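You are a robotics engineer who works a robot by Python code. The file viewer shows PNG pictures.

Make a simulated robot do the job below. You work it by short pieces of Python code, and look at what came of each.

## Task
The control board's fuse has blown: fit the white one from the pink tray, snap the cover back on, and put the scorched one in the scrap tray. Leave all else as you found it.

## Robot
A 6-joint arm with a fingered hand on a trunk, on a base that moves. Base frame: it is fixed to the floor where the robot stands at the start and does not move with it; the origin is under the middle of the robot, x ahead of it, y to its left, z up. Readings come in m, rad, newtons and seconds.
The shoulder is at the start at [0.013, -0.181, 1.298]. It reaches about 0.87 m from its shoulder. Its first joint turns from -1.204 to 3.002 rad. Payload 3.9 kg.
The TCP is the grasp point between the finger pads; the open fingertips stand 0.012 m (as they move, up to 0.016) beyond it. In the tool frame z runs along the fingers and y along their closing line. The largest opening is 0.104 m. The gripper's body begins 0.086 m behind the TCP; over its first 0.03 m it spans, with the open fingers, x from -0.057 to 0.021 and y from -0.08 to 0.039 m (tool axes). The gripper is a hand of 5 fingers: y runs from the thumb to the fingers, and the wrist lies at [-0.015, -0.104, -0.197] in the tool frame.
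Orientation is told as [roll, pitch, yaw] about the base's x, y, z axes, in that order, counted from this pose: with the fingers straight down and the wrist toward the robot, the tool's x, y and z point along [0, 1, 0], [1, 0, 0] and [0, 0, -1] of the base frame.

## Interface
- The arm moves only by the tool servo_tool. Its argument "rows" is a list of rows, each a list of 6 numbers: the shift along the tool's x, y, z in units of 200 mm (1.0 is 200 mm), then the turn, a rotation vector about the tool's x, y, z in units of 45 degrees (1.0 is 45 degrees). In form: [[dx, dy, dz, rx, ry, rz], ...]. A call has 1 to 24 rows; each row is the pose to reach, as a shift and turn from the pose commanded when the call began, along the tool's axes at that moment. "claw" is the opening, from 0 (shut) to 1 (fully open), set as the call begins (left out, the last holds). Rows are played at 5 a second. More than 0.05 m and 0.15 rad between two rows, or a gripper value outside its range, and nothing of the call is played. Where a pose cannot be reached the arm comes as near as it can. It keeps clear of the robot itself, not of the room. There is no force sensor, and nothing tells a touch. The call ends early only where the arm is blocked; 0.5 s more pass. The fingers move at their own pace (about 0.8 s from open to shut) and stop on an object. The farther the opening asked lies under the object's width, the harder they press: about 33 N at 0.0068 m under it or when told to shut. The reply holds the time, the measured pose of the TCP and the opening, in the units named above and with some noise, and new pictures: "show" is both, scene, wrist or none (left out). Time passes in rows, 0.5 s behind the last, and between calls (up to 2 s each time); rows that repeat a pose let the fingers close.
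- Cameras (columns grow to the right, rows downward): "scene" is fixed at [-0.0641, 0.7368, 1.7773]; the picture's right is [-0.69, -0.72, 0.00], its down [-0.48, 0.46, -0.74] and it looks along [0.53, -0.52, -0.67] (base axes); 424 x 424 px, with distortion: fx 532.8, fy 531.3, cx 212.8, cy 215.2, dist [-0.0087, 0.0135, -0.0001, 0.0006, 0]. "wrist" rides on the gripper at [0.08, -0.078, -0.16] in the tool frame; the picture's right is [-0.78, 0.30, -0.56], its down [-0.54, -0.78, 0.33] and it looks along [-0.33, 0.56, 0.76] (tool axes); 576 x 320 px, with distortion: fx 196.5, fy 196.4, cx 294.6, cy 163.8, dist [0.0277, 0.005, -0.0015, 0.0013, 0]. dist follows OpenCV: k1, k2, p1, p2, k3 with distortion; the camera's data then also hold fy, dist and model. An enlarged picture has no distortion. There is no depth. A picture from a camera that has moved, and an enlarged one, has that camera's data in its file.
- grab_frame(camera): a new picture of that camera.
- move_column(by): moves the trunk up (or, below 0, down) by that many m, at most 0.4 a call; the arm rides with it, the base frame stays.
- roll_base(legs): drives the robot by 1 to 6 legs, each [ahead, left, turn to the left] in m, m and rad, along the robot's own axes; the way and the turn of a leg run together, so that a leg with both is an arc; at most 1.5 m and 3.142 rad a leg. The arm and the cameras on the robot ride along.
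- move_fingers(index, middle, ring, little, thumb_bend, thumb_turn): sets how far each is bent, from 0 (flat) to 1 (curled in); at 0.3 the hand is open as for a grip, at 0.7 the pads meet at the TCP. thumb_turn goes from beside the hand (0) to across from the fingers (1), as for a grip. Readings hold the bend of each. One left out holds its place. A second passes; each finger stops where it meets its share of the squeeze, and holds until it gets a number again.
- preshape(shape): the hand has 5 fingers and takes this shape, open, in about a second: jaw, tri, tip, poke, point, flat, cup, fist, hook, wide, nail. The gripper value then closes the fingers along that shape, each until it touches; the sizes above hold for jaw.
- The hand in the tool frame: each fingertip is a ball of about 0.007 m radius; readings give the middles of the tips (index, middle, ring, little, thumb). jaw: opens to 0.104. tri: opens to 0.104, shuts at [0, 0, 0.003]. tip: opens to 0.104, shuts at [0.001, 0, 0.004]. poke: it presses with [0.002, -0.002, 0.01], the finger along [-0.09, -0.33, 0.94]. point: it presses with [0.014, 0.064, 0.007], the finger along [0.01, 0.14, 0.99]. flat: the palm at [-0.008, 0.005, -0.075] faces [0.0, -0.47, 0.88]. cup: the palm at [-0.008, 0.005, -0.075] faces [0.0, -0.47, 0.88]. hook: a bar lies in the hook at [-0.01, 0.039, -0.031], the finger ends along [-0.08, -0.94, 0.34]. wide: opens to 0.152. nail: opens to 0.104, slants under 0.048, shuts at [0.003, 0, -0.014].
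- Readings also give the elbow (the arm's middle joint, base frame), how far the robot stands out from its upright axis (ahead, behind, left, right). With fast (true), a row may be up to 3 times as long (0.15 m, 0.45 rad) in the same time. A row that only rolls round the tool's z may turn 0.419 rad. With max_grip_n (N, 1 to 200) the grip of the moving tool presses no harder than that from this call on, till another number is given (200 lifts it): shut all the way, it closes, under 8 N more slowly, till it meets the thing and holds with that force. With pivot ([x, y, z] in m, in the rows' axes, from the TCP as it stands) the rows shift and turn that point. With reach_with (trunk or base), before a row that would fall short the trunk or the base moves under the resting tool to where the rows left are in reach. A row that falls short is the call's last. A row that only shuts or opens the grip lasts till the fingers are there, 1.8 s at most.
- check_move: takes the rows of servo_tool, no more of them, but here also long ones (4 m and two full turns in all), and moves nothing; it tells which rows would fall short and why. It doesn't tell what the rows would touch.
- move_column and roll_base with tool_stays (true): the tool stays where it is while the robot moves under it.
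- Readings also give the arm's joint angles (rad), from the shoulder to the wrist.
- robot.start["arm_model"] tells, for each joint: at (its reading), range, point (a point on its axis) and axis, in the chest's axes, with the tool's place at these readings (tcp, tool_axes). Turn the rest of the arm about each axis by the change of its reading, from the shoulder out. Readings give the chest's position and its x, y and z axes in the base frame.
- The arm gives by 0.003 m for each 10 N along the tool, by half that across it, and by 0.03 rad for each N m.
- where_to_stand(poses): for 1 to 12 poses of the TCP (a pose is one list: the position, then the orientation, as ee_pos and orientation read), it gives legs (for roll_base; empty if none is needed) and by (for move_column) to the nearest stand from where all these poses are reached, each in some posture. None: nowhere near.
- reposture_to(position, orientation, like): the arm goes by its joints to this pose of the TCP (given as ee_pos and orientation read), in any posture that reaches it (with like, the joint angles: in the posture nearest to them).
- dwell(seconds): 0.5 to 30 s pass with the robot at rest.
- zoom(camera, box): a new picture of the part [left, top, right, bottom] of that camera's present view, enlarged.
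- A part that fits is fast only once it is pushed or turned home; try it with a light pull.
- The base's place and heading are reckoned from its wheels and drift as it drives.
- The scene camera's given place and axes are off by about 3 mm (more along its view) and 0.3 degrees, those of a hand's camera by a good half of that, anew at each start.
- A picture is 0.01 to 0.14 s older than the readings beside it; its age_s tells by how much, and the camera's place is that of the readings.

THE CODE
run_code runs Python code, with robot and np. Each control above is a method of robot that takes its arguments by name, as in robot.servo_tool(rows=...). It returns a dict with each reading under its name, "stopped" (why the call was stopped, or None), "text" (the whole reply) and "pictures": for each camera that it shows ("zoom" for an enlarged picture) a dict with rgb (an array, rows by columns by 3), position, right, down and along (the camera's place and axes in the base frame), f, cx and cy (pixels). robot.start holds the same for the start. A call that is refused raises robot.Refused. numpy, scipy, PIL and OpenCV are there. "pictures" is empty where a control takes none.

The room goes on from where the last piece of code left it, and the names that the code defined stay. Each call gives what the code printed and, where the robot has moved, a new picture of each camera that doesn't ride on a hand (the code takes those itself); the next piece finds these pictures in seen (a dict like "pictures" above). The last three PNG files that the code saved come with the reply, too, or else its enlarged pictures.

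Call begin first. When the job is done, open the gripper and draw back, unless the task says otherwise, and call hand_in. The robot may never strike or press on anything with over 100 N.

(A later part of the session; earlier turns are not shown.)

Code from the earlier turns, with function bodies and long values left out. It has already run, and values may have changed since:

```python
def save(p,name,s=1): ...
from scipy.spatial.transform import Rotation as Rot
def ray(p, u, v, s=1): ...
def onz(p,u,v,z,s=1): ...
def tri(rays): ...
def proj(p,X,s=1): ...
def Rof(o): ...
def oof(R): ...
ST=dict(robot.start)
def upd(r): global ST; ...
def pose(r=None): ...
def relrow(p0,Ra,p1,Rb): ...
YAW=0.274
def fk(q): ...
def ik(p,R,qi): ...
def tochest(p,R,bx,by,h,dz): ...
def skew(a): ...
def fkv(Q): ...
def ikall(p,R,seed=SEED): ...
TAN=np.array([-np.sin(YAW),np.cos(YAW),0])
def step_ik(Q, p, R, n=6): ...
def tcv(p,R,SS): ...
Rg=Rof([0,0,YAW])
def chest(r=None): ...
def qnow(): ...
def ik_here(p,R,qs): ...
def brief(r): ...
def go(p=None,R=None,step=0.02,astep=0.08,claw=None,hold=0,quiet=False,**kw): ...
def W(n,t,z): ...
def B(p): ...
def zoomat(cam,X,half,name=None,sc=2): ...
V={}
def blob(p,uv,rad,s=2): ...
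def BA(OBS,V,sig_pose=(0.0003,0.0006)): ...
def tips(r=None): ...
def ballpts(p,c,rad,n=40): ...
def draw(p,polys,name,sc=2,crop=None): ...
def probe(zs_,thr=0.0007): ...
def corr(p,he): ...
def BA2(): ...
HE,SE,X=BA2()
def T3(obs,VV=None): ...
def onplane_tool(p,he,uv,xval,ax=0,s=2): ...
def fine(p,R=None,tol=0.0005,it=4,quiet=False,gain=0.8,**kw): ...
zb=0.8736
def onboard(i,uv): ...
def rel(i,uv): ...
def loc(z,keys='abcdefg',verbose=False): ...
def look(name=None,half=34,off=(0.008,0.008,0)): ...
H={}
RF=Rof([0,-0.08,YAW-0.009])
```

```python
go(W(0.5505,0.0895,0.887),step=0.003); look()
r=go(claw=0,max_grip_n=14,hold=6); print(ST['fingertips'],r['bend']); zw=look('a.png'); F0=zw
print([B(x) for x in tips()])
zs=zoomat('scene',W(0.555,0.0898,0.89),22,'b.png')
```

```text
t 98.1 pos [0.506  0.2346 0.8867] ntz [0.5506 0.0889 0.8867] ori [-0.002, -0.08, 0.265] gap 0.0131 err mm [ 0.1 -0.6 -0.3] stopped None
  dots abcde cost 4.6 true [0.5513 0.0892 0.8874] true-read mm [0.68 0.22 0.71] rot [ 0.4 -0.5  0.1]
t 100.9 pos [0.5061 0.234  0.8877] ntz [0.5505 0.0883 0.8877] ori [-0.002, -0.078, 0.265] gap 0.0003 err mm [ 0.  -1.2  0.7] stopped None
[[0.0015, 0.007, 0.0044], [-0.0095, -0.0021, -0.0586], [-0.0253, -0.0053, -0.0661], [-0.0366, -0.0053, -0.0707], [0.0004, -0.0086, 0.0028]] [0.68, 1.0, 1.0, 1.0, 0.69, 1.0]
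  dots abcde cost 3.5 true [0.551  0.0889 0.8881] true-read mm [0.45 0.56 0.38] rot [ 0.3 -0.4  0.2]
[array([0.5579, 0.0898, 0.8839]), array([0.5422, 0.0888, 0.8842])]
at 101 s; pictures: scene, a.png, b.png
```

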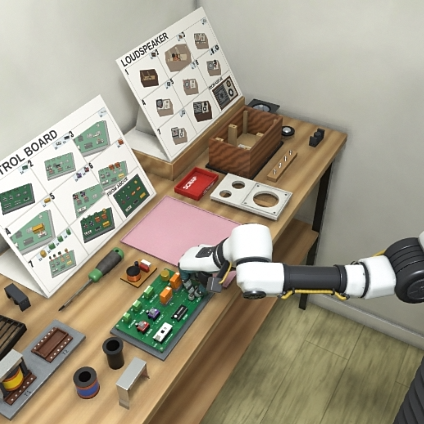

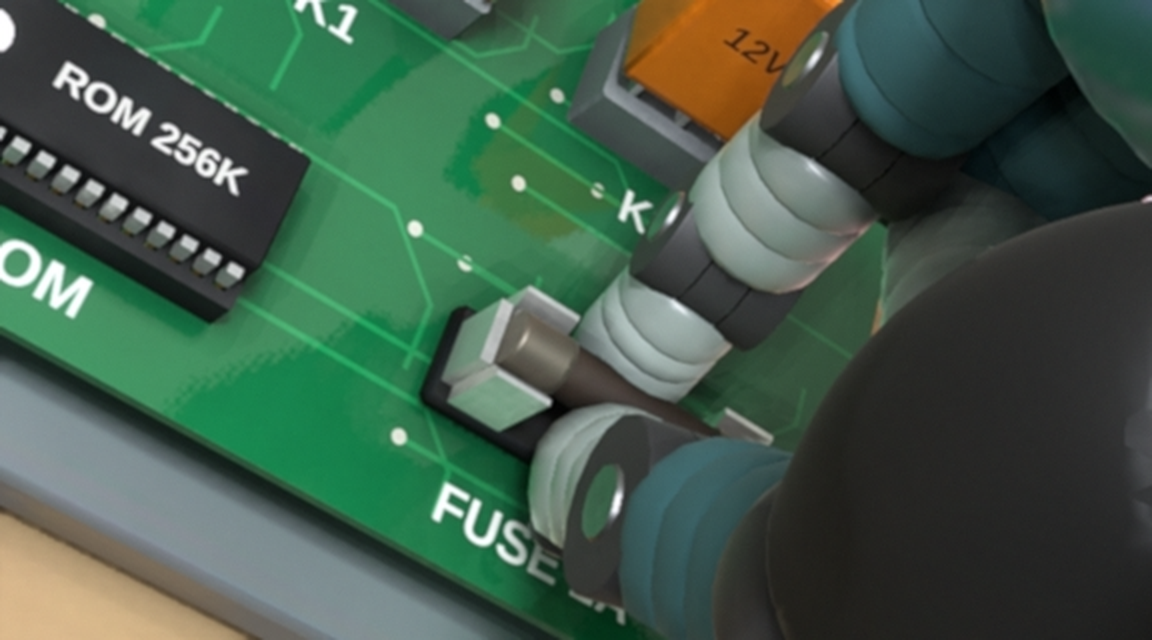

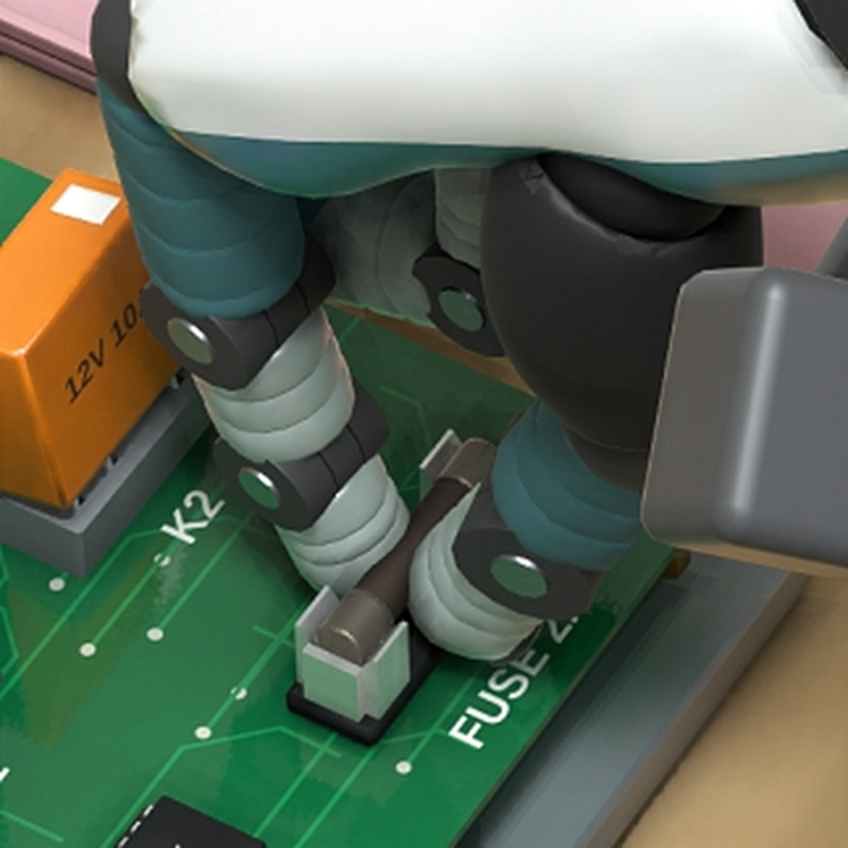

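```python
for z in (0.889,0.891,0.893,0.896):
    go(W(0.5508,0.0895,z),step=0.002); print(ST['fingertips'][0],ST['fingertips'][4]); zw=look('a.png')
zs=zoomat('scene',W(0.555,0.0898,0.89),22,'b.png')
```

```text
t 101.5 pos [0.5058 0.2352 0.8878] ntz [0.5506 0.0896 0.8878] ori [-0.002, -0.08, 0.265] gap 0.0003 err mm [-0.2  0.1 -1.2] stopped None
[0.0015, 0.007, 0.0044] [0.0004, -0.0086, 0.0028]
  dots abcde cost 2.4 true [0.5501 0.0895 0.8875] true-read mm [-0.5  -0.07 -0.35] rot [-0.1  0.2  0.2]
t 103.0 pos [0.5062 0.2347 0.891 ] ntz [0.5508 0.089  0.891 ] ori [-0.002, -0.08, 0.265] gap 0.0008 err mm [ 0.  -0.5  0. ] stopped None
[0.0015, 0.007, 0.0044] [0.0004, -0.0069, 0.002]
  dots abcdeg cost 5.7 true [0.5508 0.088  0.8914] true-read mm [-0.01 -0.95  0.4 ] rot [-0.8 -0.5  1. ]
t 103.8 pos [0.5077 0.2342 0.8926] ntz [0.5521 0.0881 0.8926] ori [-0.002, -0.08, 0.265] gap 0.0009 err mm [ 1.3 -1.4 -0.4] stopped None
[0.0015, 0.007, 0.0044] [0.001, -0.0069, 0.0024]
  dots abcde cost 6.5 true [0.5519 0.0869 0.8924] true-read mm [-0.28 -1.23 -0.2 ] rot [-0.4  0.4 -0.3]
t 104.5 pos [0.5067 0.2347 0.8953] ntz [0.5513 0.0888 0.8953] ori [-0.002, -0.08, 0.265] gap 0.0009 err mm [ 0.5 -0.7 -0.7] stopped None
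[0.0015, 0.007, 0.0044] [0.001, -0.0069, 0.0024]
  dots abcde cost 7.3 true [0.5507 0.0876 0.8956] true-read mm [-0.64 -1.25  0.31] rot [-0.2 -0.2  0.1]
at 105 s; pictures: scene, a.png, b.png
```

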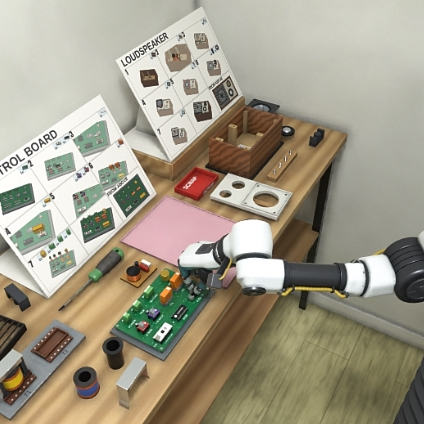

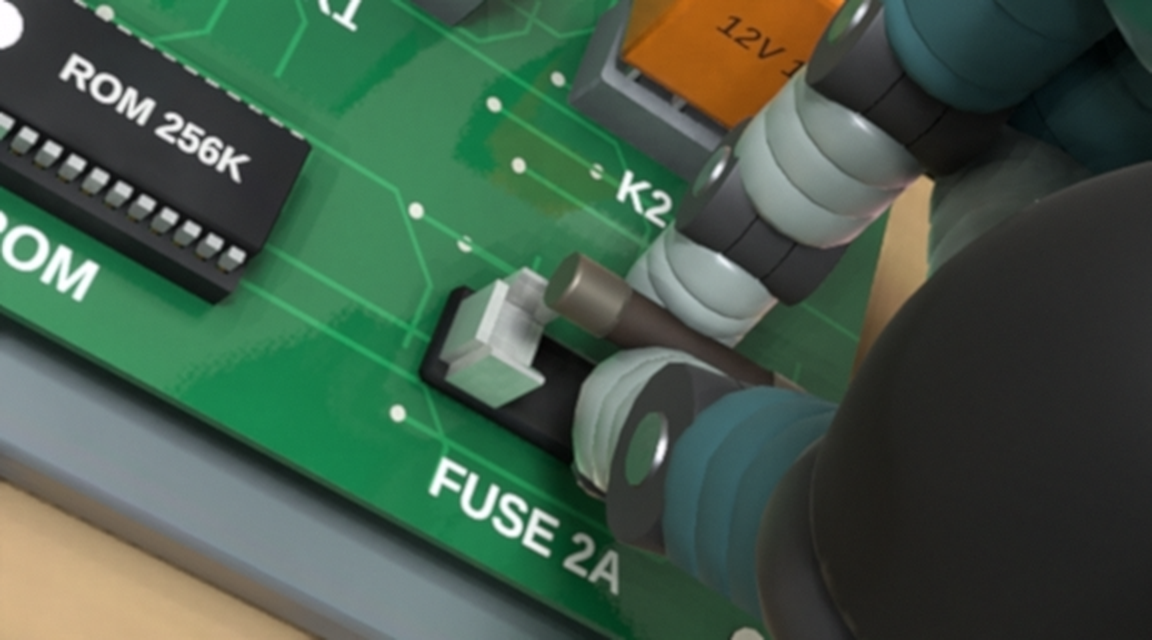

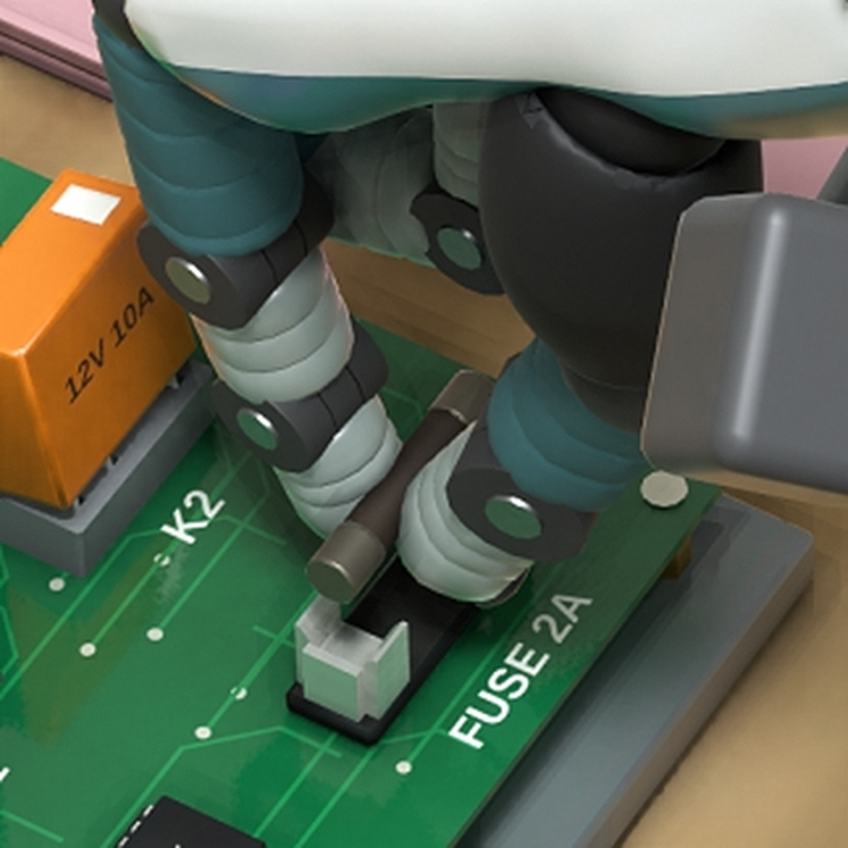

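```python
go(W(0.5508,0.0895,0.93),step=0.006)
print(ik_here(W(0.63,-0.085,0.867),RF,qnow())[1:])
go(W(0.56,0.0,0.93),step=0.012)
go(W(0.63,-0.085,0.92),step=0.012)
go(W(0.63,-0.085,0.875),step=0.008); print(ST['fingertips'])
zw=zoomat('wrist',ST['ee_pos'],30,'a.png'); zs=zoomat('scene',ST['ee_pos'],22,'b.png')
```

```text
t 106.2 pos [0.5051 0.2356 0.9295] ntz [0.55   0.0901 0.9295] ori [-0.002, -0.08, 0.265] gap 0.0009 err mm [-0.8  0.6 -0.5] stopped None
(2.5245514249509225e-16, 0.8199397735428674, 0.10753443752705012, array([ 0.2441, -0.1049,  1.0567]))
t 108.5 pos [0.5378 0.1507 0.9303] ntz [ 0.5585 -0.0004  0.9303] ori [-0.002, -0.08, 0.265] gap 0.0002 err mm [-1.5 -0.4  0.3] stopped None
t 110.9 pos [0.6299 0.0889 0.9202] ntz [ 0.6305 -0.0849  0.9202] ori [-0.002, -0.08, 0.267] gap 0.0002 err mm [0.5 0.1 0.2] stopped None
t 112.5 pos [0.6298 0.088  0.8751] ntz [ 0.6301 -0.0857  0.8751] ori [-0.002, -0.08, 0.265] gap 0.0002 err mm [ 0.1 -0.7  0.1] stopped None
[[0.0012, 0.0021, 0.0025], [-0.0095, -0.0021, -0.0586], [-0.0248, -0.0045, -0.0644], [-0.0366, -0.0053, -0.0707], [0.0006, -0.0058, 0.0014]]
at 113 s; pictures: scene, a.png, b.png
```

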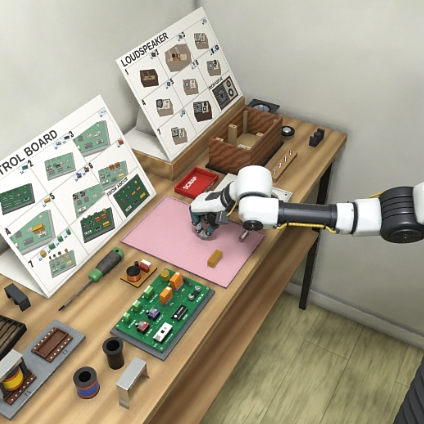

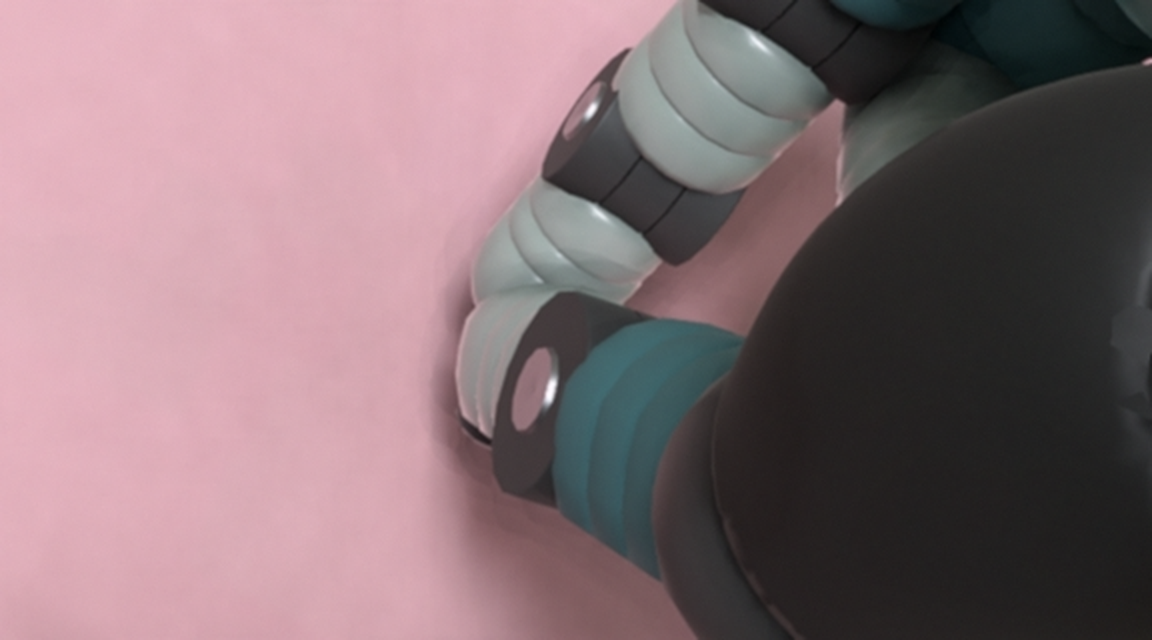

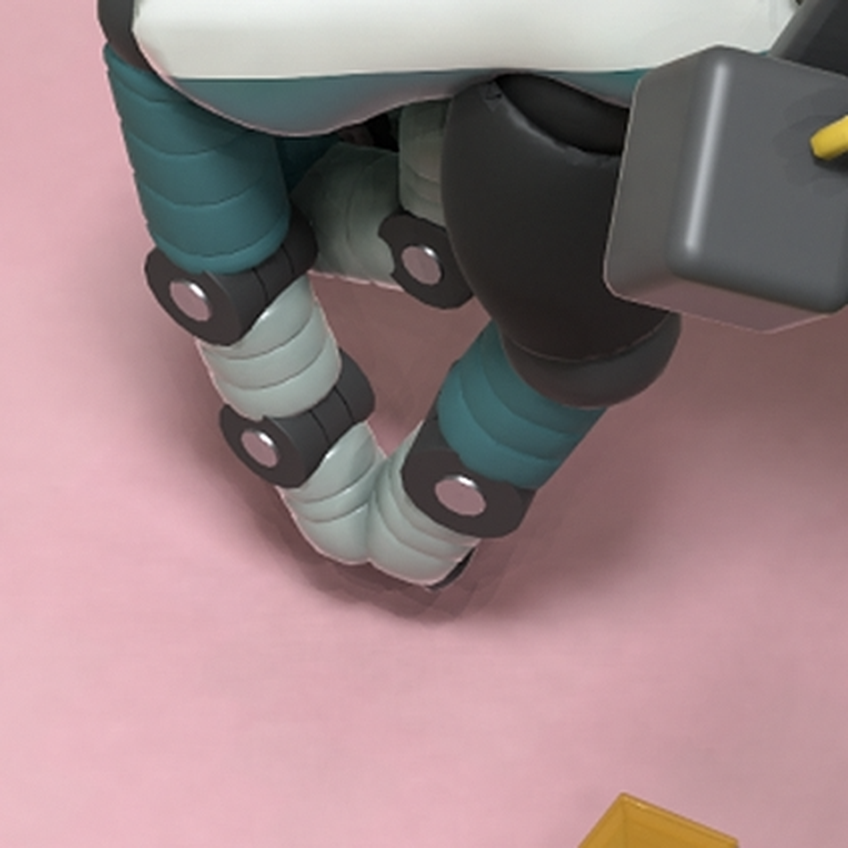

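```python
zs=zoomat('scene',W(0.555,0.07,0.87),40,'a.png')
r=robot.grab_frame(camera='scene'); save(r['pictures']['scene'],'b.png',2)
r=robot.grab_frame(camera='wrist'); save(r['pictures']['wrist'],'c.png',2)
```

```text
at 113 s; pictures: a.png, b.png, c.png
```

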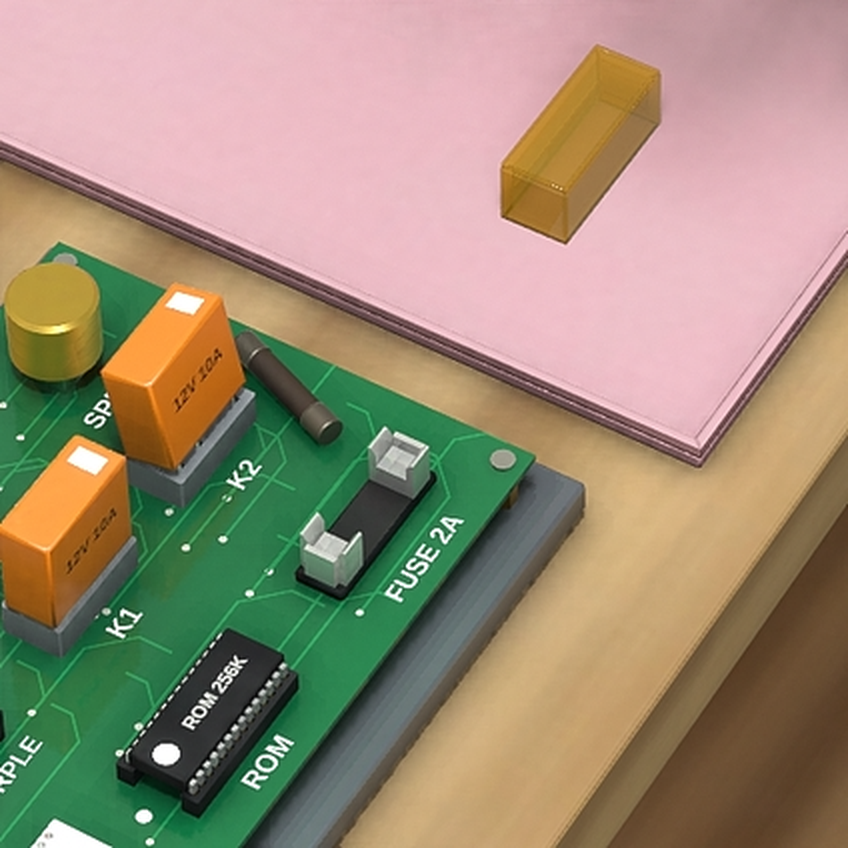

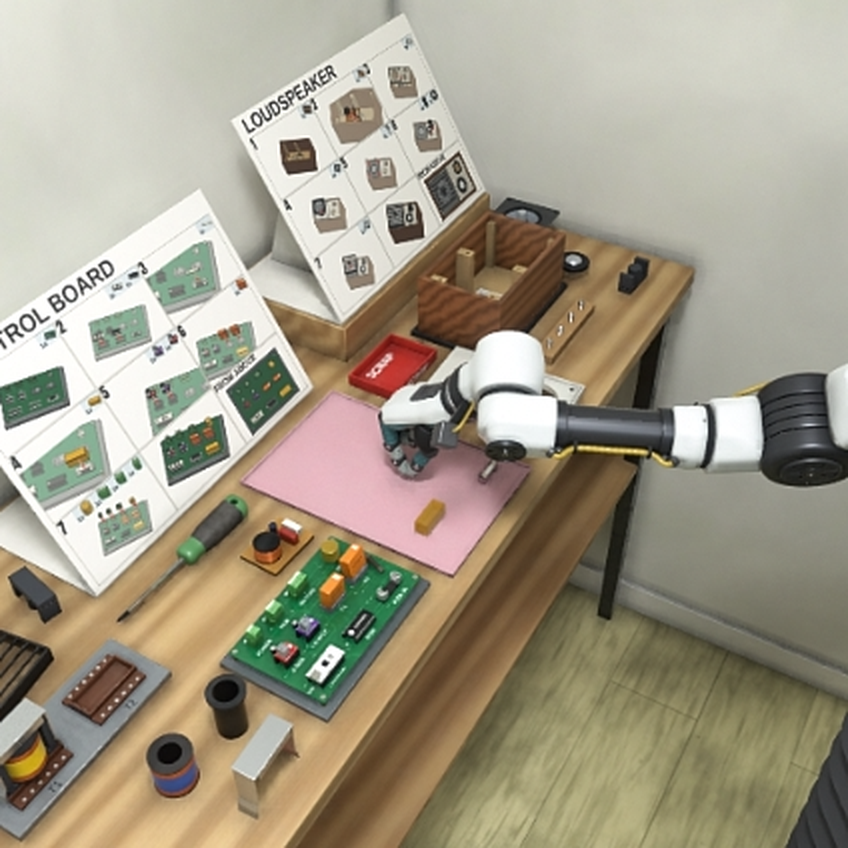

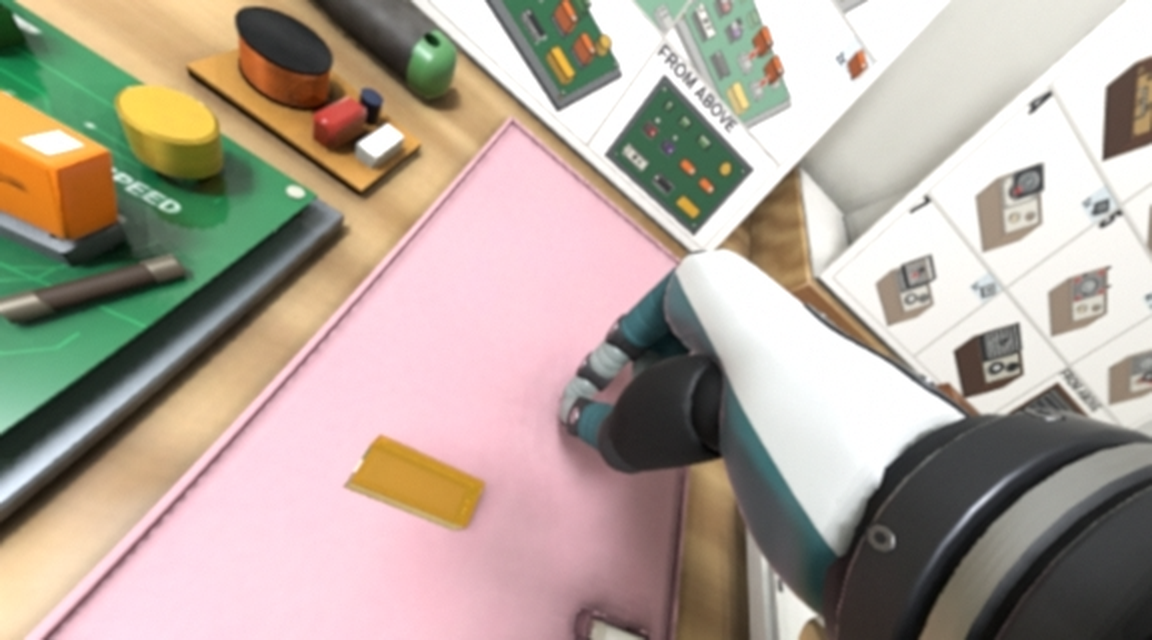

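```python
go(W(0.63,-0.06,0.945),Rg,step=0.015)
r=upd(robot.preshape(shape='nail'))
r=go(claw=0.16,hold=5,max_grip_n=5); print(r['fingertips'],r['bend'])
go(W(0.63,-0.01,0.945),Rg,step=0.02,hold=2)
V[24]=look('v24.png',half=40,off=(0.02,0,0))
go(W(0.54,-0.01,0.945),Rg,step=0.02,hold=2)
V[25]=look('v25.png',half=40,off=(0.02,0,0))
zs=zoomat('scene',np.array(ST['ee_pos'])+[0,0,0.015],24,'b.png'); print(ST['fingertips'])
```

```text
t 114.0 pos [0.6233 0.1123 0.9455] ntz [ 0.6304 -0.0605  0.9455] ori [0.001, 0.004, 0.268] gap 0.0002 err mm [ 0.4 -0.5  0.5] stopped None
t 117.9 pos [0.6235 0.1122 0.9452] ntz [ 0.6306 -0.0607  0.9452] ori [0.001, 0.004, 0.268] gap 0.0173 err mm [ 0.6 -0.7  0.2] stopped None
[[0.0027, 0.0161, -0.0134], [-0.0082, -0.004, -0.0471], [-0.0256, -0.0072, -0.0549], [-0.0373, -0.0088, -0.0627], [0.0032, -0.0173, -0.0155]] [0.73, 0.93, 0.95, 0.96, 0.5, 1.0]
t 119.2 pos [0.6097 0.161  0.9457] ntz [ 0.6305 -0.01    0.9457] ori [0.001, 0.004, 0.268] gap 0.0176 err mm [0.5 0.  0.7] stopped None
  dots acde cost 23.1 true [ 0.6304 -0.008   0.9458] true-read mm [-0.11  2.    0.14] rot [1.7 0.4 0.6]
t 120.9 pos [0.5227 0.137  0.9444] ntz [ 0.5403 -0.0095  0.9444] ori [0.001, 0.004, 0.268] gap 0.0176 err mm [ 0.3  0.5 -0.6] stopped None
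  dots abcdeg cost 5.3 true [ 0.5409 -0.0097  0.9451] true-read mm [ 0.67 -0.11  0.73] rot [ 1.4 -0.4 -1.5]
[[0.0027, 0.0161, -0.0134], [-0.0082, -0.004, -0.0471], [-0.0256, -0.0072, -0.0549], [-0.0373, -0.0088, -0.0627], [0.0032, -0.0173, -0.0155]]
at 121 s; pictures: scene, v24.png, v25.png, b.png
```

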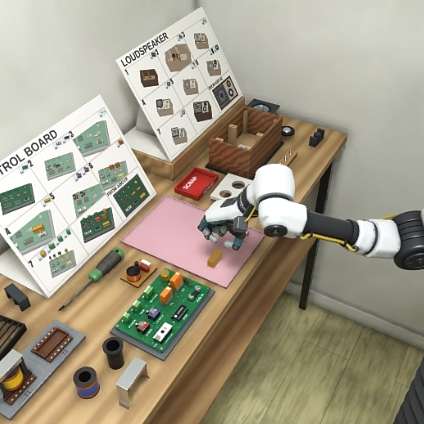

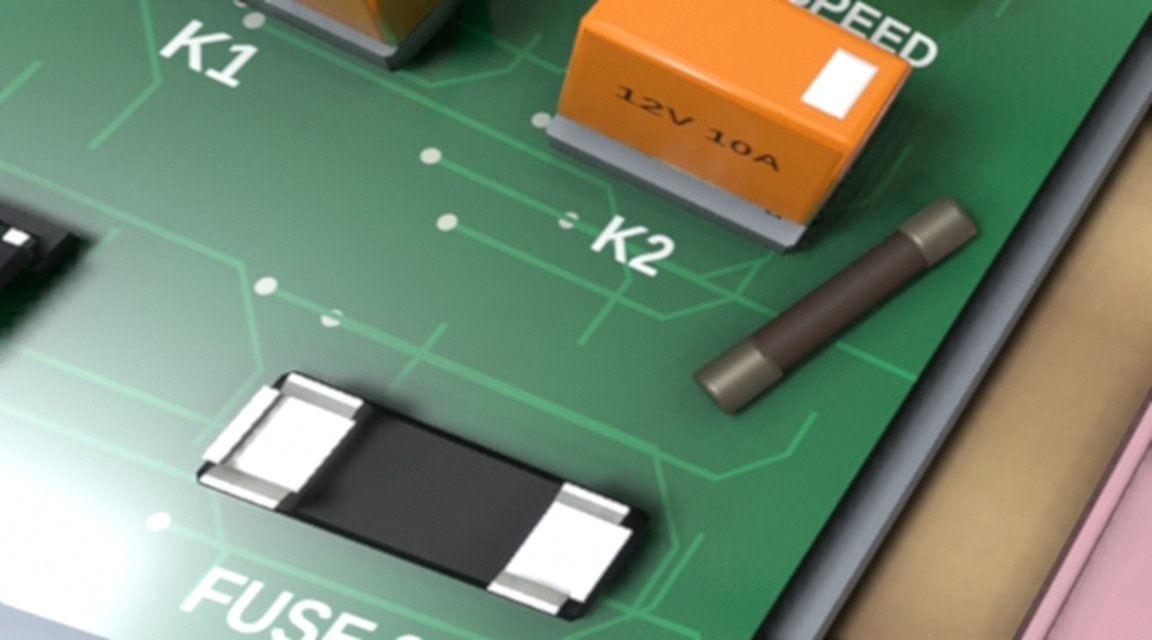

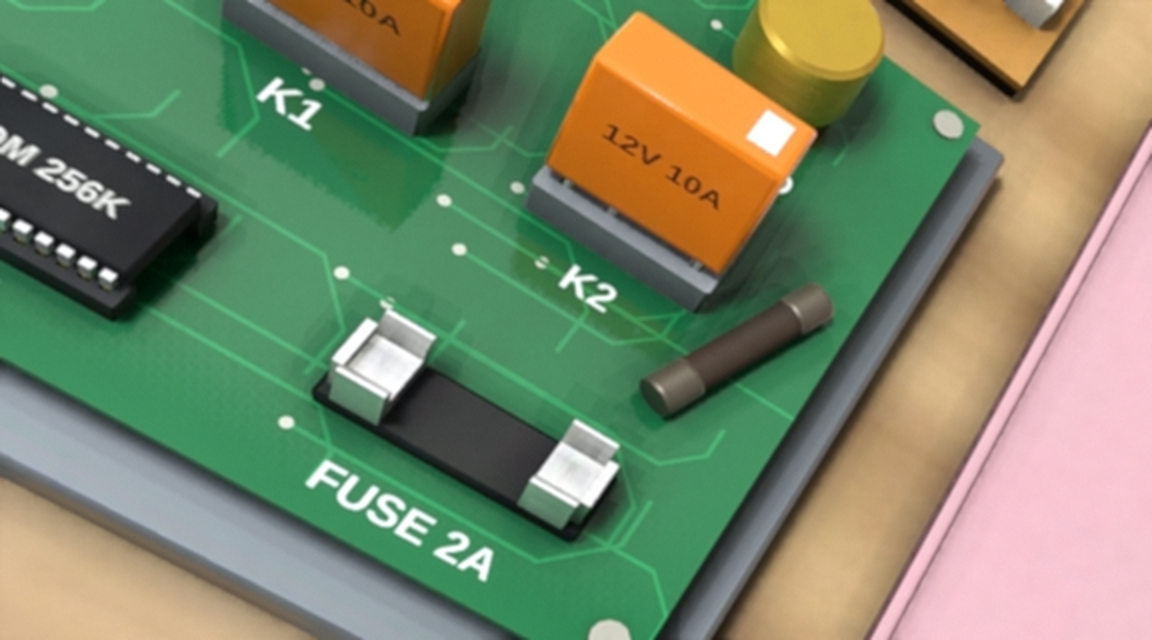

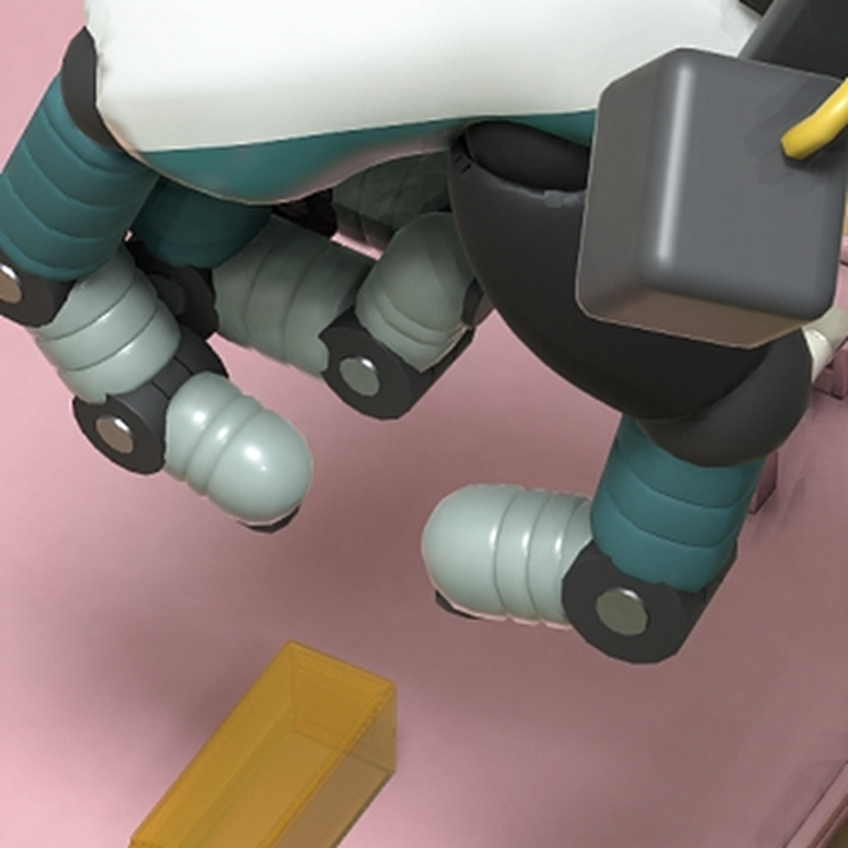

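```python
def T2(o,ids):
    X_,e=tri([ray(V[i]['cam'],*uv,2) for i,uv in zip(ids,o)]); return X_,np.round(np.array(e)*1000,2)
M={}
for nm,o in dict(capA=[(765,358),(692,379)],capB=[(916,248),(793,315)],k2nl=[(584,17),(594,60)],k2nr=[(869,134),(776,183)],k2fr=[(911,68),(818,133)],sock_nr=[(792,250),(703,308)]).items():
    M[nm],e=T2(o,[24,25]); print(nm,B(M[nm]),e)
for nm,uv in dict(endA=(714,393),endB=(961,215)).items(): M[nm]=onz(V[24]['cam'],*uv,zb+0.0032,2); print(nm,B(M[nm]))
for nm,uv in dict(corner=(981,125),edge=(665,638),screw=(949,124)).items(): print(nm,B(onz(V[25]['cam'],*uv,zb,2)))
print('knob',B(onz(V[25]['cam'],821,28,0.9,2)))
for nm,uv,x in [('tip',(254,466),0.0027),('DIP',(114,433),0.011),('thtip',(482,546),0.003),('thIP',(620,611),0.012)]:
    print(nm,onplane_tool(zs,SE,uv,x))
```

```text
capA [0.5753 0.0707 0.877 ] [0.13 0.13]
capB [0.5929 0.0636 0.8788] [0.04 0.04]
k2nl [0.5946 0.104  0.9049] [0.14 0.14]
k2nr [0.5978 0.0757 0.8996] [0.53 0.53]
k2fr [0.6047 0.0754 0.9062] [0.04 0.04]
sock_nr [0.5873 0.0751 0.8755] [0.11 0.11]
endA [0.57   0.0732 0.8768]
endB [0.599  0.0611 0.8768]
corner [0.65   0.0545 0.8736]
edge [0.5402 0.0539 0.8736]
screw [0.6459 0.0592 0.8736]
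knob [0.6258 0.0839 0.9   ]
tip [ 0.0027  0.0171 -0.0135]
DIP [ 0.011   0.0323 -0.0187]
thtip [ 0.003  -0.0154 -0.0159]
thIP [ 0.012  -0.0392 -0.0244]
at 121 s; pictures: none, as the robot has not moved
```

```python
for nm,uv,x in [('midDIP',(358,376),-0.001),('midPIP',(172,292),-0.001),('idxPIP',(5,282),0.012),('nail_i',(290,520),0.003),('nail_t',(437,598),0.005)]:
    print(nm,onplane_tool(zs,SE,uv,x))
q=qnow()
for yaw in np.arange(0,2.01,0.25):
    k=ik_here(W(0.58,0.07,0.94),Rof([0,0,YAW+yaw]),q); q=k[0]; print(round(yaw,2),q.round(2),round(k[1],4),round(k[2],2),round(k[3],3),k[4])
    if abs(yaw-1.5)<0.01: q90=q
def Rlean(yaw,lean): return Rot.from_rotvec(-lean*TAN).as_matrix()@Rof([0,0,YAW+yaw])
for lean in (0,0.15,0.25):
    R=Rlean(np.pi/2,lean); k=ik_here(W(0.58,0.07,0.868),R,q90); print(lean,B(R[:,2]),k[0].round(2),round(k[1],4),round(k[2],2),round(k[3],3),k[4])
```

```text
midDIP [-0.001   0.0045 -0.0318]
midPIP [-0.001   0.0309 -0.0335]
idxPIP [ 0.012   0.047  -0.0382]
nail_i [ 0.003   0.0118 -0.007 ]
nail_t [ 0.005  -0.0103 -0.0061]
0.0 [ 0.58  0.11  1.27 -0.25 -1.3   0.58] 0.0 0.52 0.124 [ 0.2039 -0.0001  1.0628]
0.25 [ 0.55  0.17  1.33 -0.05 -1.27  0.32] 0.0 0.57 0.128 [ 0.2133 -0.018   1.0601]
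0.5 [ 0.55  0.23  1.35  0.17 -1.26  0.06] 0.0 0.63 0.126 [ 0.2271 -0.0331  1.063 ]
0.75 [ 0.57  0.29  1.33  0.39 -1.28 -0.2 ] 0.0 0.69 0.117 [ 0.2436 -0.043   1.0715]
1.0 [ 0.62  0.34  1.26  0.59 -1.32 -0.48] 0.0 0.69 0.103 [ 0.2611 -0.0451  1.0855]
1.25 [ 0.7   0.37  1.13  0.74 -1.39 -0.77] 0.0 0.62 0.085 [ 0.2783 -0.0374  1.1056]
1.5 [ 0.83  0.37  0.93  0.83 -1.47 -1.07] 0.0 0.53 0.062 [ 0.295  -0.0191  1.135 ]
1.75 [ 1.05  0.35  0.53  0.81 -1.52 -1.45] 0.0 0.49 0.019 [0.3141 0.014  1.1939]
2.0 [ 1.32  0.32  0.03  0.7  -1.52 -1.84] 0.0328 0.0 0.02 [0.3114 0.0205 1.1959]
0 [ 0.  0. -1.] [ 1.19  0.33  0.04  0.81 -1.15 -1.57] 0.0046 0.0 0.001 [0.3078 0.017  1.1847]
0.15 [ 0.1494  0.     -0.9888] [ 0.74  0.34  0.86  0.81 -1.27 -1.3 ] 0.0 0.74 0.058 [ 0.277  -0.0242  1.1106]
0.25 [ 0.2474  0.     -0.9689] [ 0.63  0.34  1.03  0.78 -1.21 -1.28] 0.0 0.74 0.077 [ 0.2621 -0.0413  1.0879]
at 121 s; pictures: none, as the robot has not moved
```

```python
RN=Rlean(np.pi/2,0.33)
go(W(0.56,0.05,0.955),Rlean(0.8,0.2),step=0.02,astep=0.1)
go(W(0.575,0.07,0.94),RN,step=0.02,astep=0.1,hold=2)
r=upd(robot.move_fingers(middle=1,ring=1,little=1)); print(r['fingertips'],r['bend'],r['finger_gap'],r['shape'])
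zw=look('a.png',half=45,off=(0.02,-0.01,0.02))
zs=zoomat('scene',W(0.575,0.07,0.925),36,'b.png')
```

```text
t 123.1 pos [0.5263 0.201  0.9563] ntz [0.5611 0.0511 0.9563] ori [-0.146, -0.136, 1.087] gap 0.0176 err mm [1.1 1.1 1.3] stopped None
t 125.3 pos [0.5337 0.2225 0.9403] ntz [0.574  0.0698 0.9403] ori [-0.325, 0.0, 1.844] gap 0.0176 err mm [-1.  -0.2  0.3] stopped None
[[0.0027, 0.0161, -0.0134], [-0.0098, -0.0036, -0.0521], [-0.0255, -0.009, -0.0602], [-0.036, -0.0091, -0.0661], [0.0032, -0.0173, -0.0155]] [0.73, 0.97, 0.98, 0.99, 0.5, 1.0] 0.0174 fingers
  dots abcde cost 30.5 true [0.5749 0.0704 0.9413] true-read mm [0.8  0.6  1.04] rot [ 1.1  0.3 -0.9]
at 127 s; pictures: scene, a.png, b.png
```

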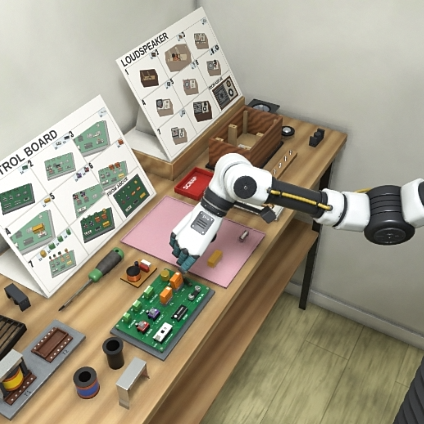

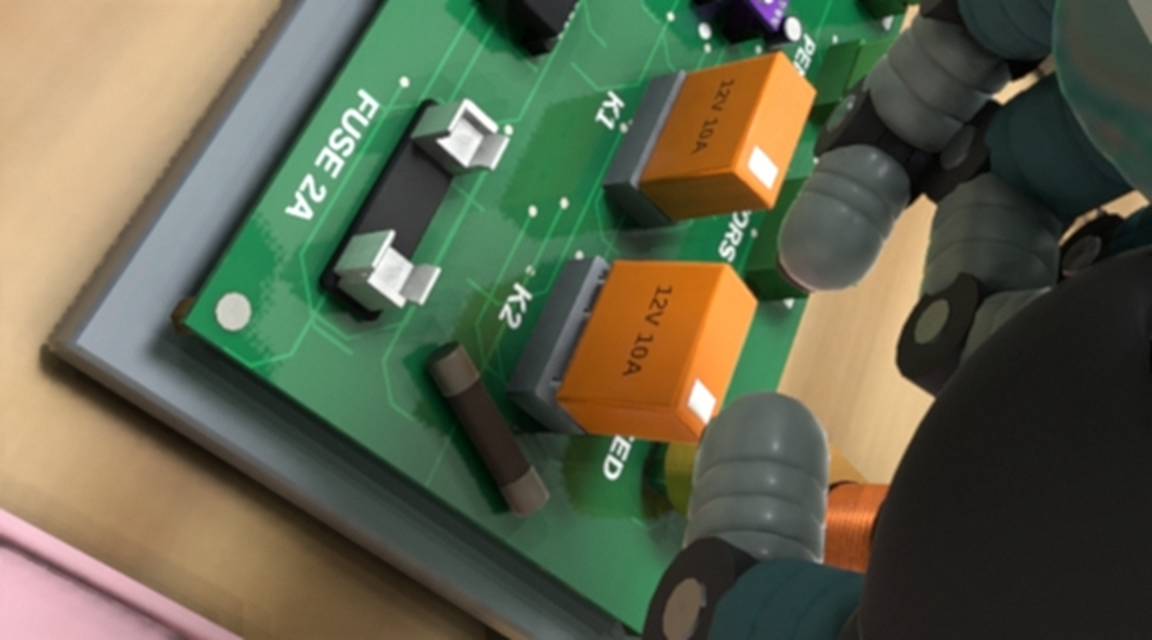

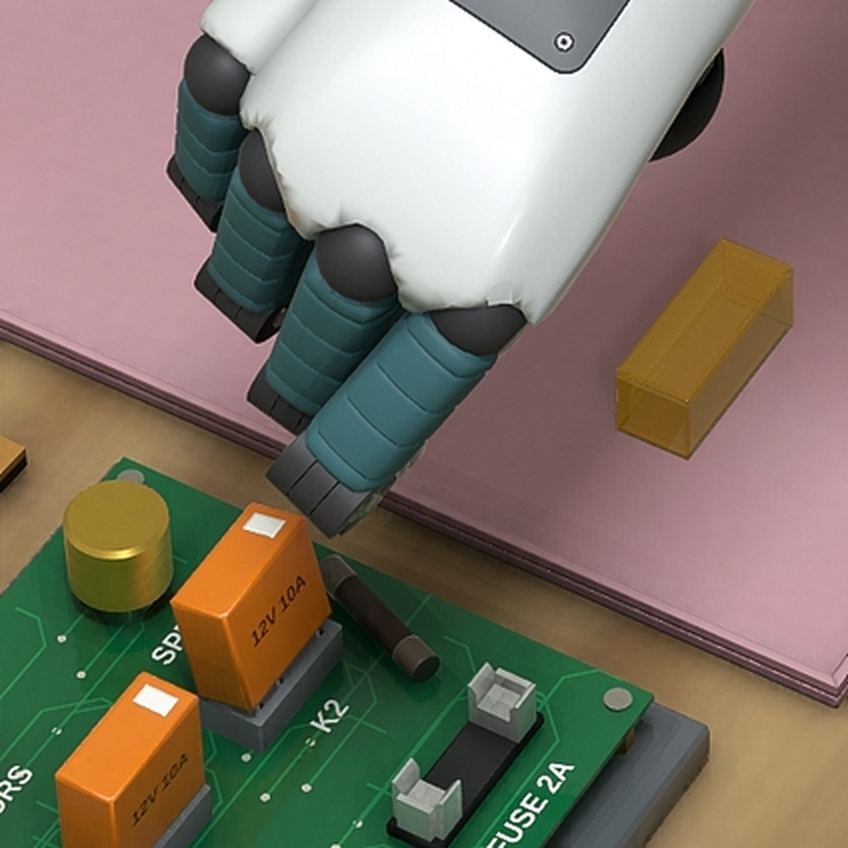

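```python
r=go(claw=0.0,max_grip_n=4,hold=8); print(r['fingertips'],r['bend'],r['finger_gap'],r['shape'])
zw=zoomat('wrist',np.array(ST['ee_pos'])+[0,0,0.014],30,'a.png')
r=go(claw=0.16,hold=6); print(r['fingertips'],r['bend'],r['finger_gap'],r['shape'])
r=upd(robot.move_fingers(middle=1,ring=1,little=1)); print(r['fingertips'],r['bend'],r['finger_gap'],r['shape'])
```

```text
t 129.4 pos [0.5338 0.2225 0.9404] ntz [0.5741 0.0698 0.9404] ori [-0.324, -0.001, 1.842] gap 0.0 err mm [-0.9 -0.2  0.4] stopped None
[[0.0044, 0.0029, -0.0143], [-0.0079, -0.0034, -0.055], [-0.0252, -0.0058, -0.062], [-0.0367, -0.0064, -0.0682], [0.0024, -0.0073, -0.0154]] [0.76, 0.98, 1.0, 1.0, 0.5, 1.0] 0.0 nail
t 131.6 pos [0.5338 0.2225 0.9404] ntz [0.5741 0.0698 0.9404] ori [-0.324, -0.001, 1.842] gap 0.0162 err mm [-0.9 -0.2  0.4] stopped None
[[0.003, 0.0158, -0.0124], [-0.0074, -0.0043, -0.0469], [-0.0248, -0.0067, -0.0552], [-0.036, -0.008, -0.0615], [0.002, -0.0162, -0.0153]] [0.73, 0.93, 0.95, 0.96, 0.5, 1.0] 0.0162 nail
[[0.0027, 0.017, -0.0137], [-0.0077, -0.0044, -0.0533], [-0.0246, -0.0078, -0.0582], [-0.0356, -0.0075, -0.065], [0.002, -0.0162, -0.0153]] [0.73, 0.97, 0.98, 0.98, 0.5, 1.0] 0.0167 fingers
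at 133 s; pictures: scene, a.png
```

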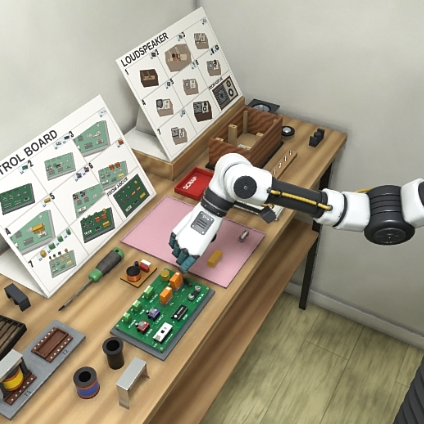

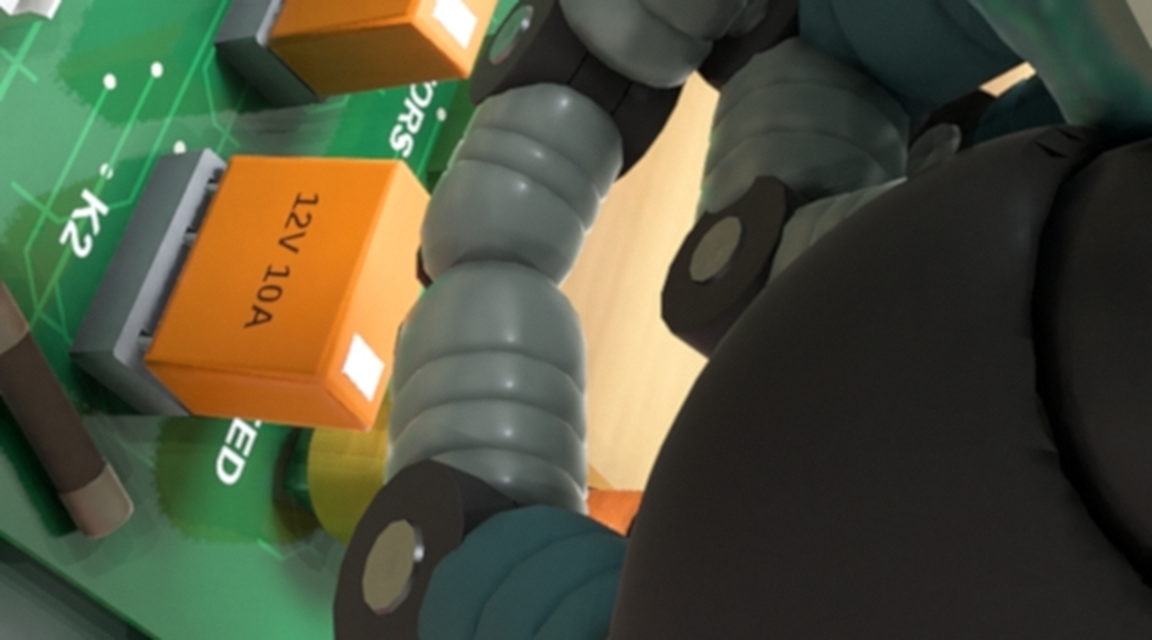

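```python
MID=np.array([0.0028,0.0003,-0.0145])
def tcp_for(n,t,z,R,m=MID): return W(n,t,z)-R@m
def mid(true=None):
    p,R=true or pose(); ft=np.array(ST['fingertips']); return B(p+R@(ft[0]+ft[4])/2)
go(tcp_for(0.577,0.0703,0.92,RN),RN,step=0.008); zw=look(half=40,off=(0.015,-0.01,0.0)); print(mid(zw['true']))
go(tcp_for(0.577,0.0703,0.90,RN),RN,step=0.005); zw=look(half=40,off=(0.015,-0.01,0.0)); print(mid(zw['true']))
go(tcp_for(0.577,0.0703,0.892,RN),RN,step=0.003); zw=look('a.png',half=40,off=(0.025,-0.01,0.01)); print(mid(zw['true']),ST['fingertips'])
zs=zoomat('scene',W(0.58,0.08,0.895),30,'b.png')
```

```text
t 134.5 pos [0.5422 0.2252 0.9063] ntz [0.5829 0.0701 0.9063] ori [-0.323, -0.002, 1.843] gap 0.0167 err mm [-1.4  0.1 -0.9] stopped None
  dots abcde cost 41.4 true [0.5831 0.0704 0.9073] true-read mm [0.19 0.34 1.01] rot [ 0.4  0.4 -0.2]
[0.5763 0.0708 0.9203]
t 135.7 pos [0.5439 0.2259 0.8875] ntz [0.5847 0.0703 0.8875] ori [-0.323, -0.002, 1.843] gap 0.0167 err mm [0.4 0.3 0.3] stopped None
  dots cde cost 4.4 true [0.5854 0.0697 0.8878] true-read mm [ 0.68 -0.64  0.25] rot [ 0.1 -0.3 -0.2]
[0.5786 0.0701 0.9008]
t 136.7 pos [0.5434 0.2272 0.8795] ntz [0.5846 0.0717 0.8795] ori [-0.323, -0.002, 1.843] gap 0.0167 err mm [0.3 1.7 0.3] stopped None
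  dots cd cost 20.6 true [0.5867 0.0711 0.8809] true-read mm [ 2.09 -0.61  1.43] rot [ 0.6  0.1 -0.8]
[0.5799 0.0715 0.8939] [[0.0027, 0.017, -0.0137], [-0.0104, -0.007, -0.0567], [-0.0253, -0.0098, -0.0625], [-0.036, -0.0102, -0.0671], [0.002, -0.0162, -0.0153]]
at 137 s; pictures: scene, a.png, b.png
```

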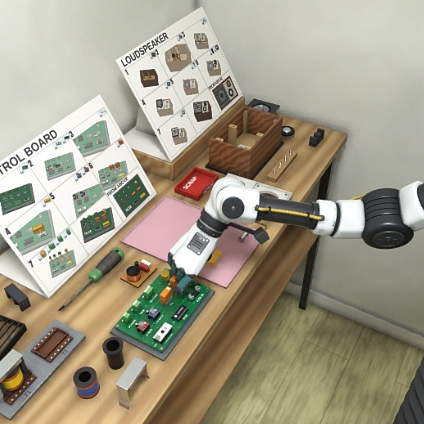

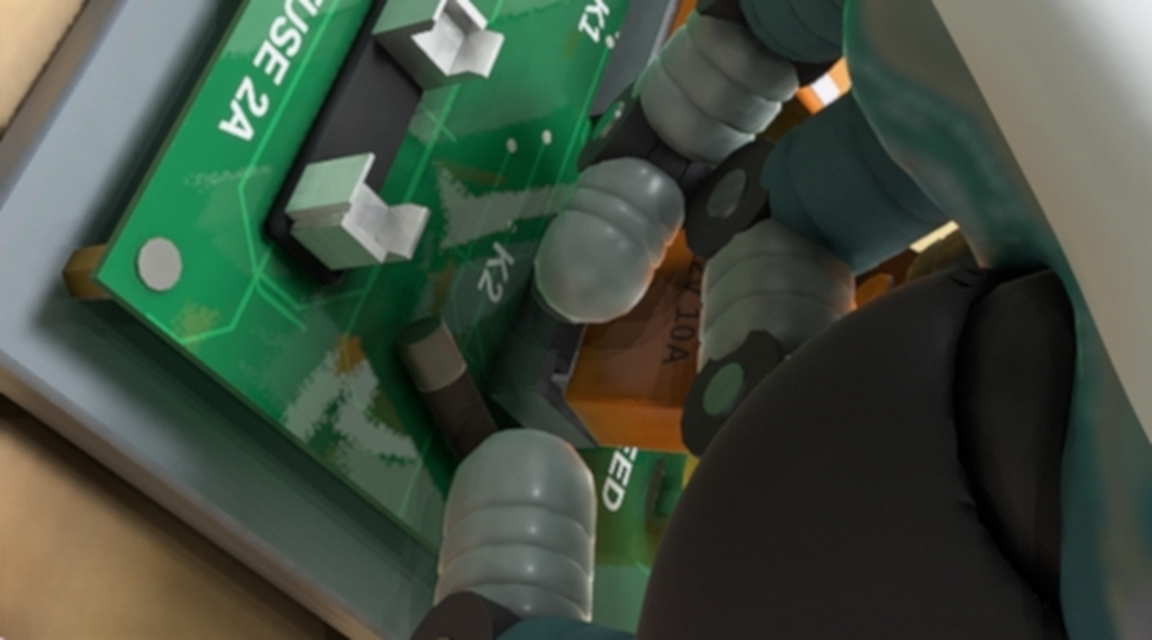

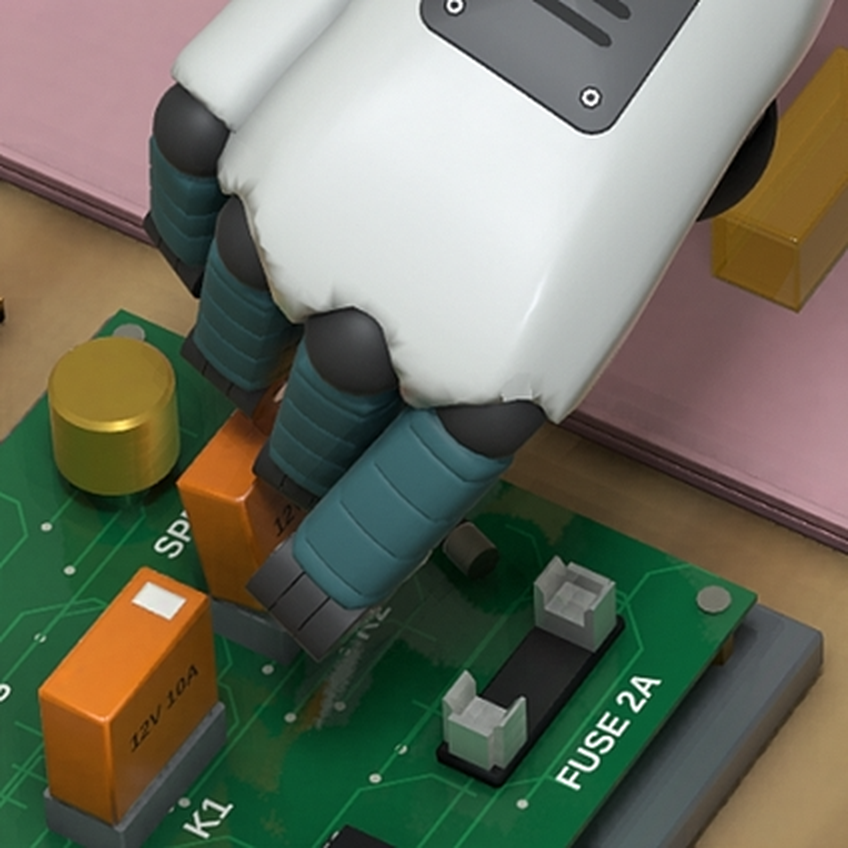

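```python
ref=zs
def relay_diff(z,box=(85,225,120,262)):
    a=z['rgb'][box[1]:box[3],box[0]:box[2]].astype(float); b=ref['rgb'][box[1]:box[3],box[0]:box[2]].astype(float)
    m=lambda x:(x[...,0]>x[...,1]*1.25)
    return int((m(a)!=m(b)).sum())
for z in (0.889,0.886,0.8835):
    go(tcp_for(0.576,0.0703,z,RN),RN,step=0.003); print(mid(),ST['fingertips'])
    zs=zoomat('scene',W(0.58,0.08,0.895),30,'b.png'); print('relay diff',relay_diff(zs))
zw=zoomat('wrist',W(0.577,0.075,0.885),34)
pc=corr(zw,HE); ti,tt=tips()
draw(zw,[(pc,[M['endA'],M['endB']],(255,0,0)),(pc,ballpts(pc,ti,0.007),(0,0,255)),(pc,ballpts(pc,tt,0.007),(0,0,255)),(pc,[X['s']],(255,0,0)),(pc,[H['fr_l'],H['fr_r']],(255,0,0)),(pc,[H['nr_l'],H['nr_r']],(255,0,0))],'a.png')
```

```text
t 137.4 pos [0.5424 0.2259 0.8751] ntz [0.5833 0.0707 0.8751] ori [-0.324, -0.002, 1.843] gap 0.0167 err mm [-0.1  0.7 -1.1] stopped None
[0.5764 0.0711 0.8881] [[0.0027, 0.017, -0.0137], [-0.0104, -0.007, -0.0567], [-0.0253, -0.0098, -0.0625], [-0.036, -0.0102, -0.0671], [0.002, -0.0162, -0.0153]]
relay diff 6
t 138.0 pos [0.5415 0.2243 0.8726] ntz [0.582  0.0694 0.8726] ori [-0.324, -0.002, 1.843] gap 0.0167 err mm [-1.4 -0.6 -0.6] stopped None
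[0.5751 0.0698 0.8856] [[0.0027, 0.017, -0.0137], [-0.0104, -0.007, -0.0567], [-0.0253, -0.0098, -0.0625], [-0.036, -0.0102, -0.0671], [0.002, -0.0162, -0.0153]]
relay diff 9
t 138.6 pos [0.5416 0.2258 0.8706] ntz [0.5825 0.0708 0.8706] ori [-0.324, -0.002, 1.843] gap 0.0167 err mm [-0.9  0.8 -0.1] stopped None
[0.5757 0.0712 0.8836] [[0.0027, 0.017, -0.0137], [-0.0104, -0.007, -0.0567], [-0.0253, -0.0098, -0.0625], [-0.036, -0.0102, -0.0671], [0.002, -0.0162, -0.0153]]
relay diff 7
at 139 s; pictures: scene, b.png, a.png
```

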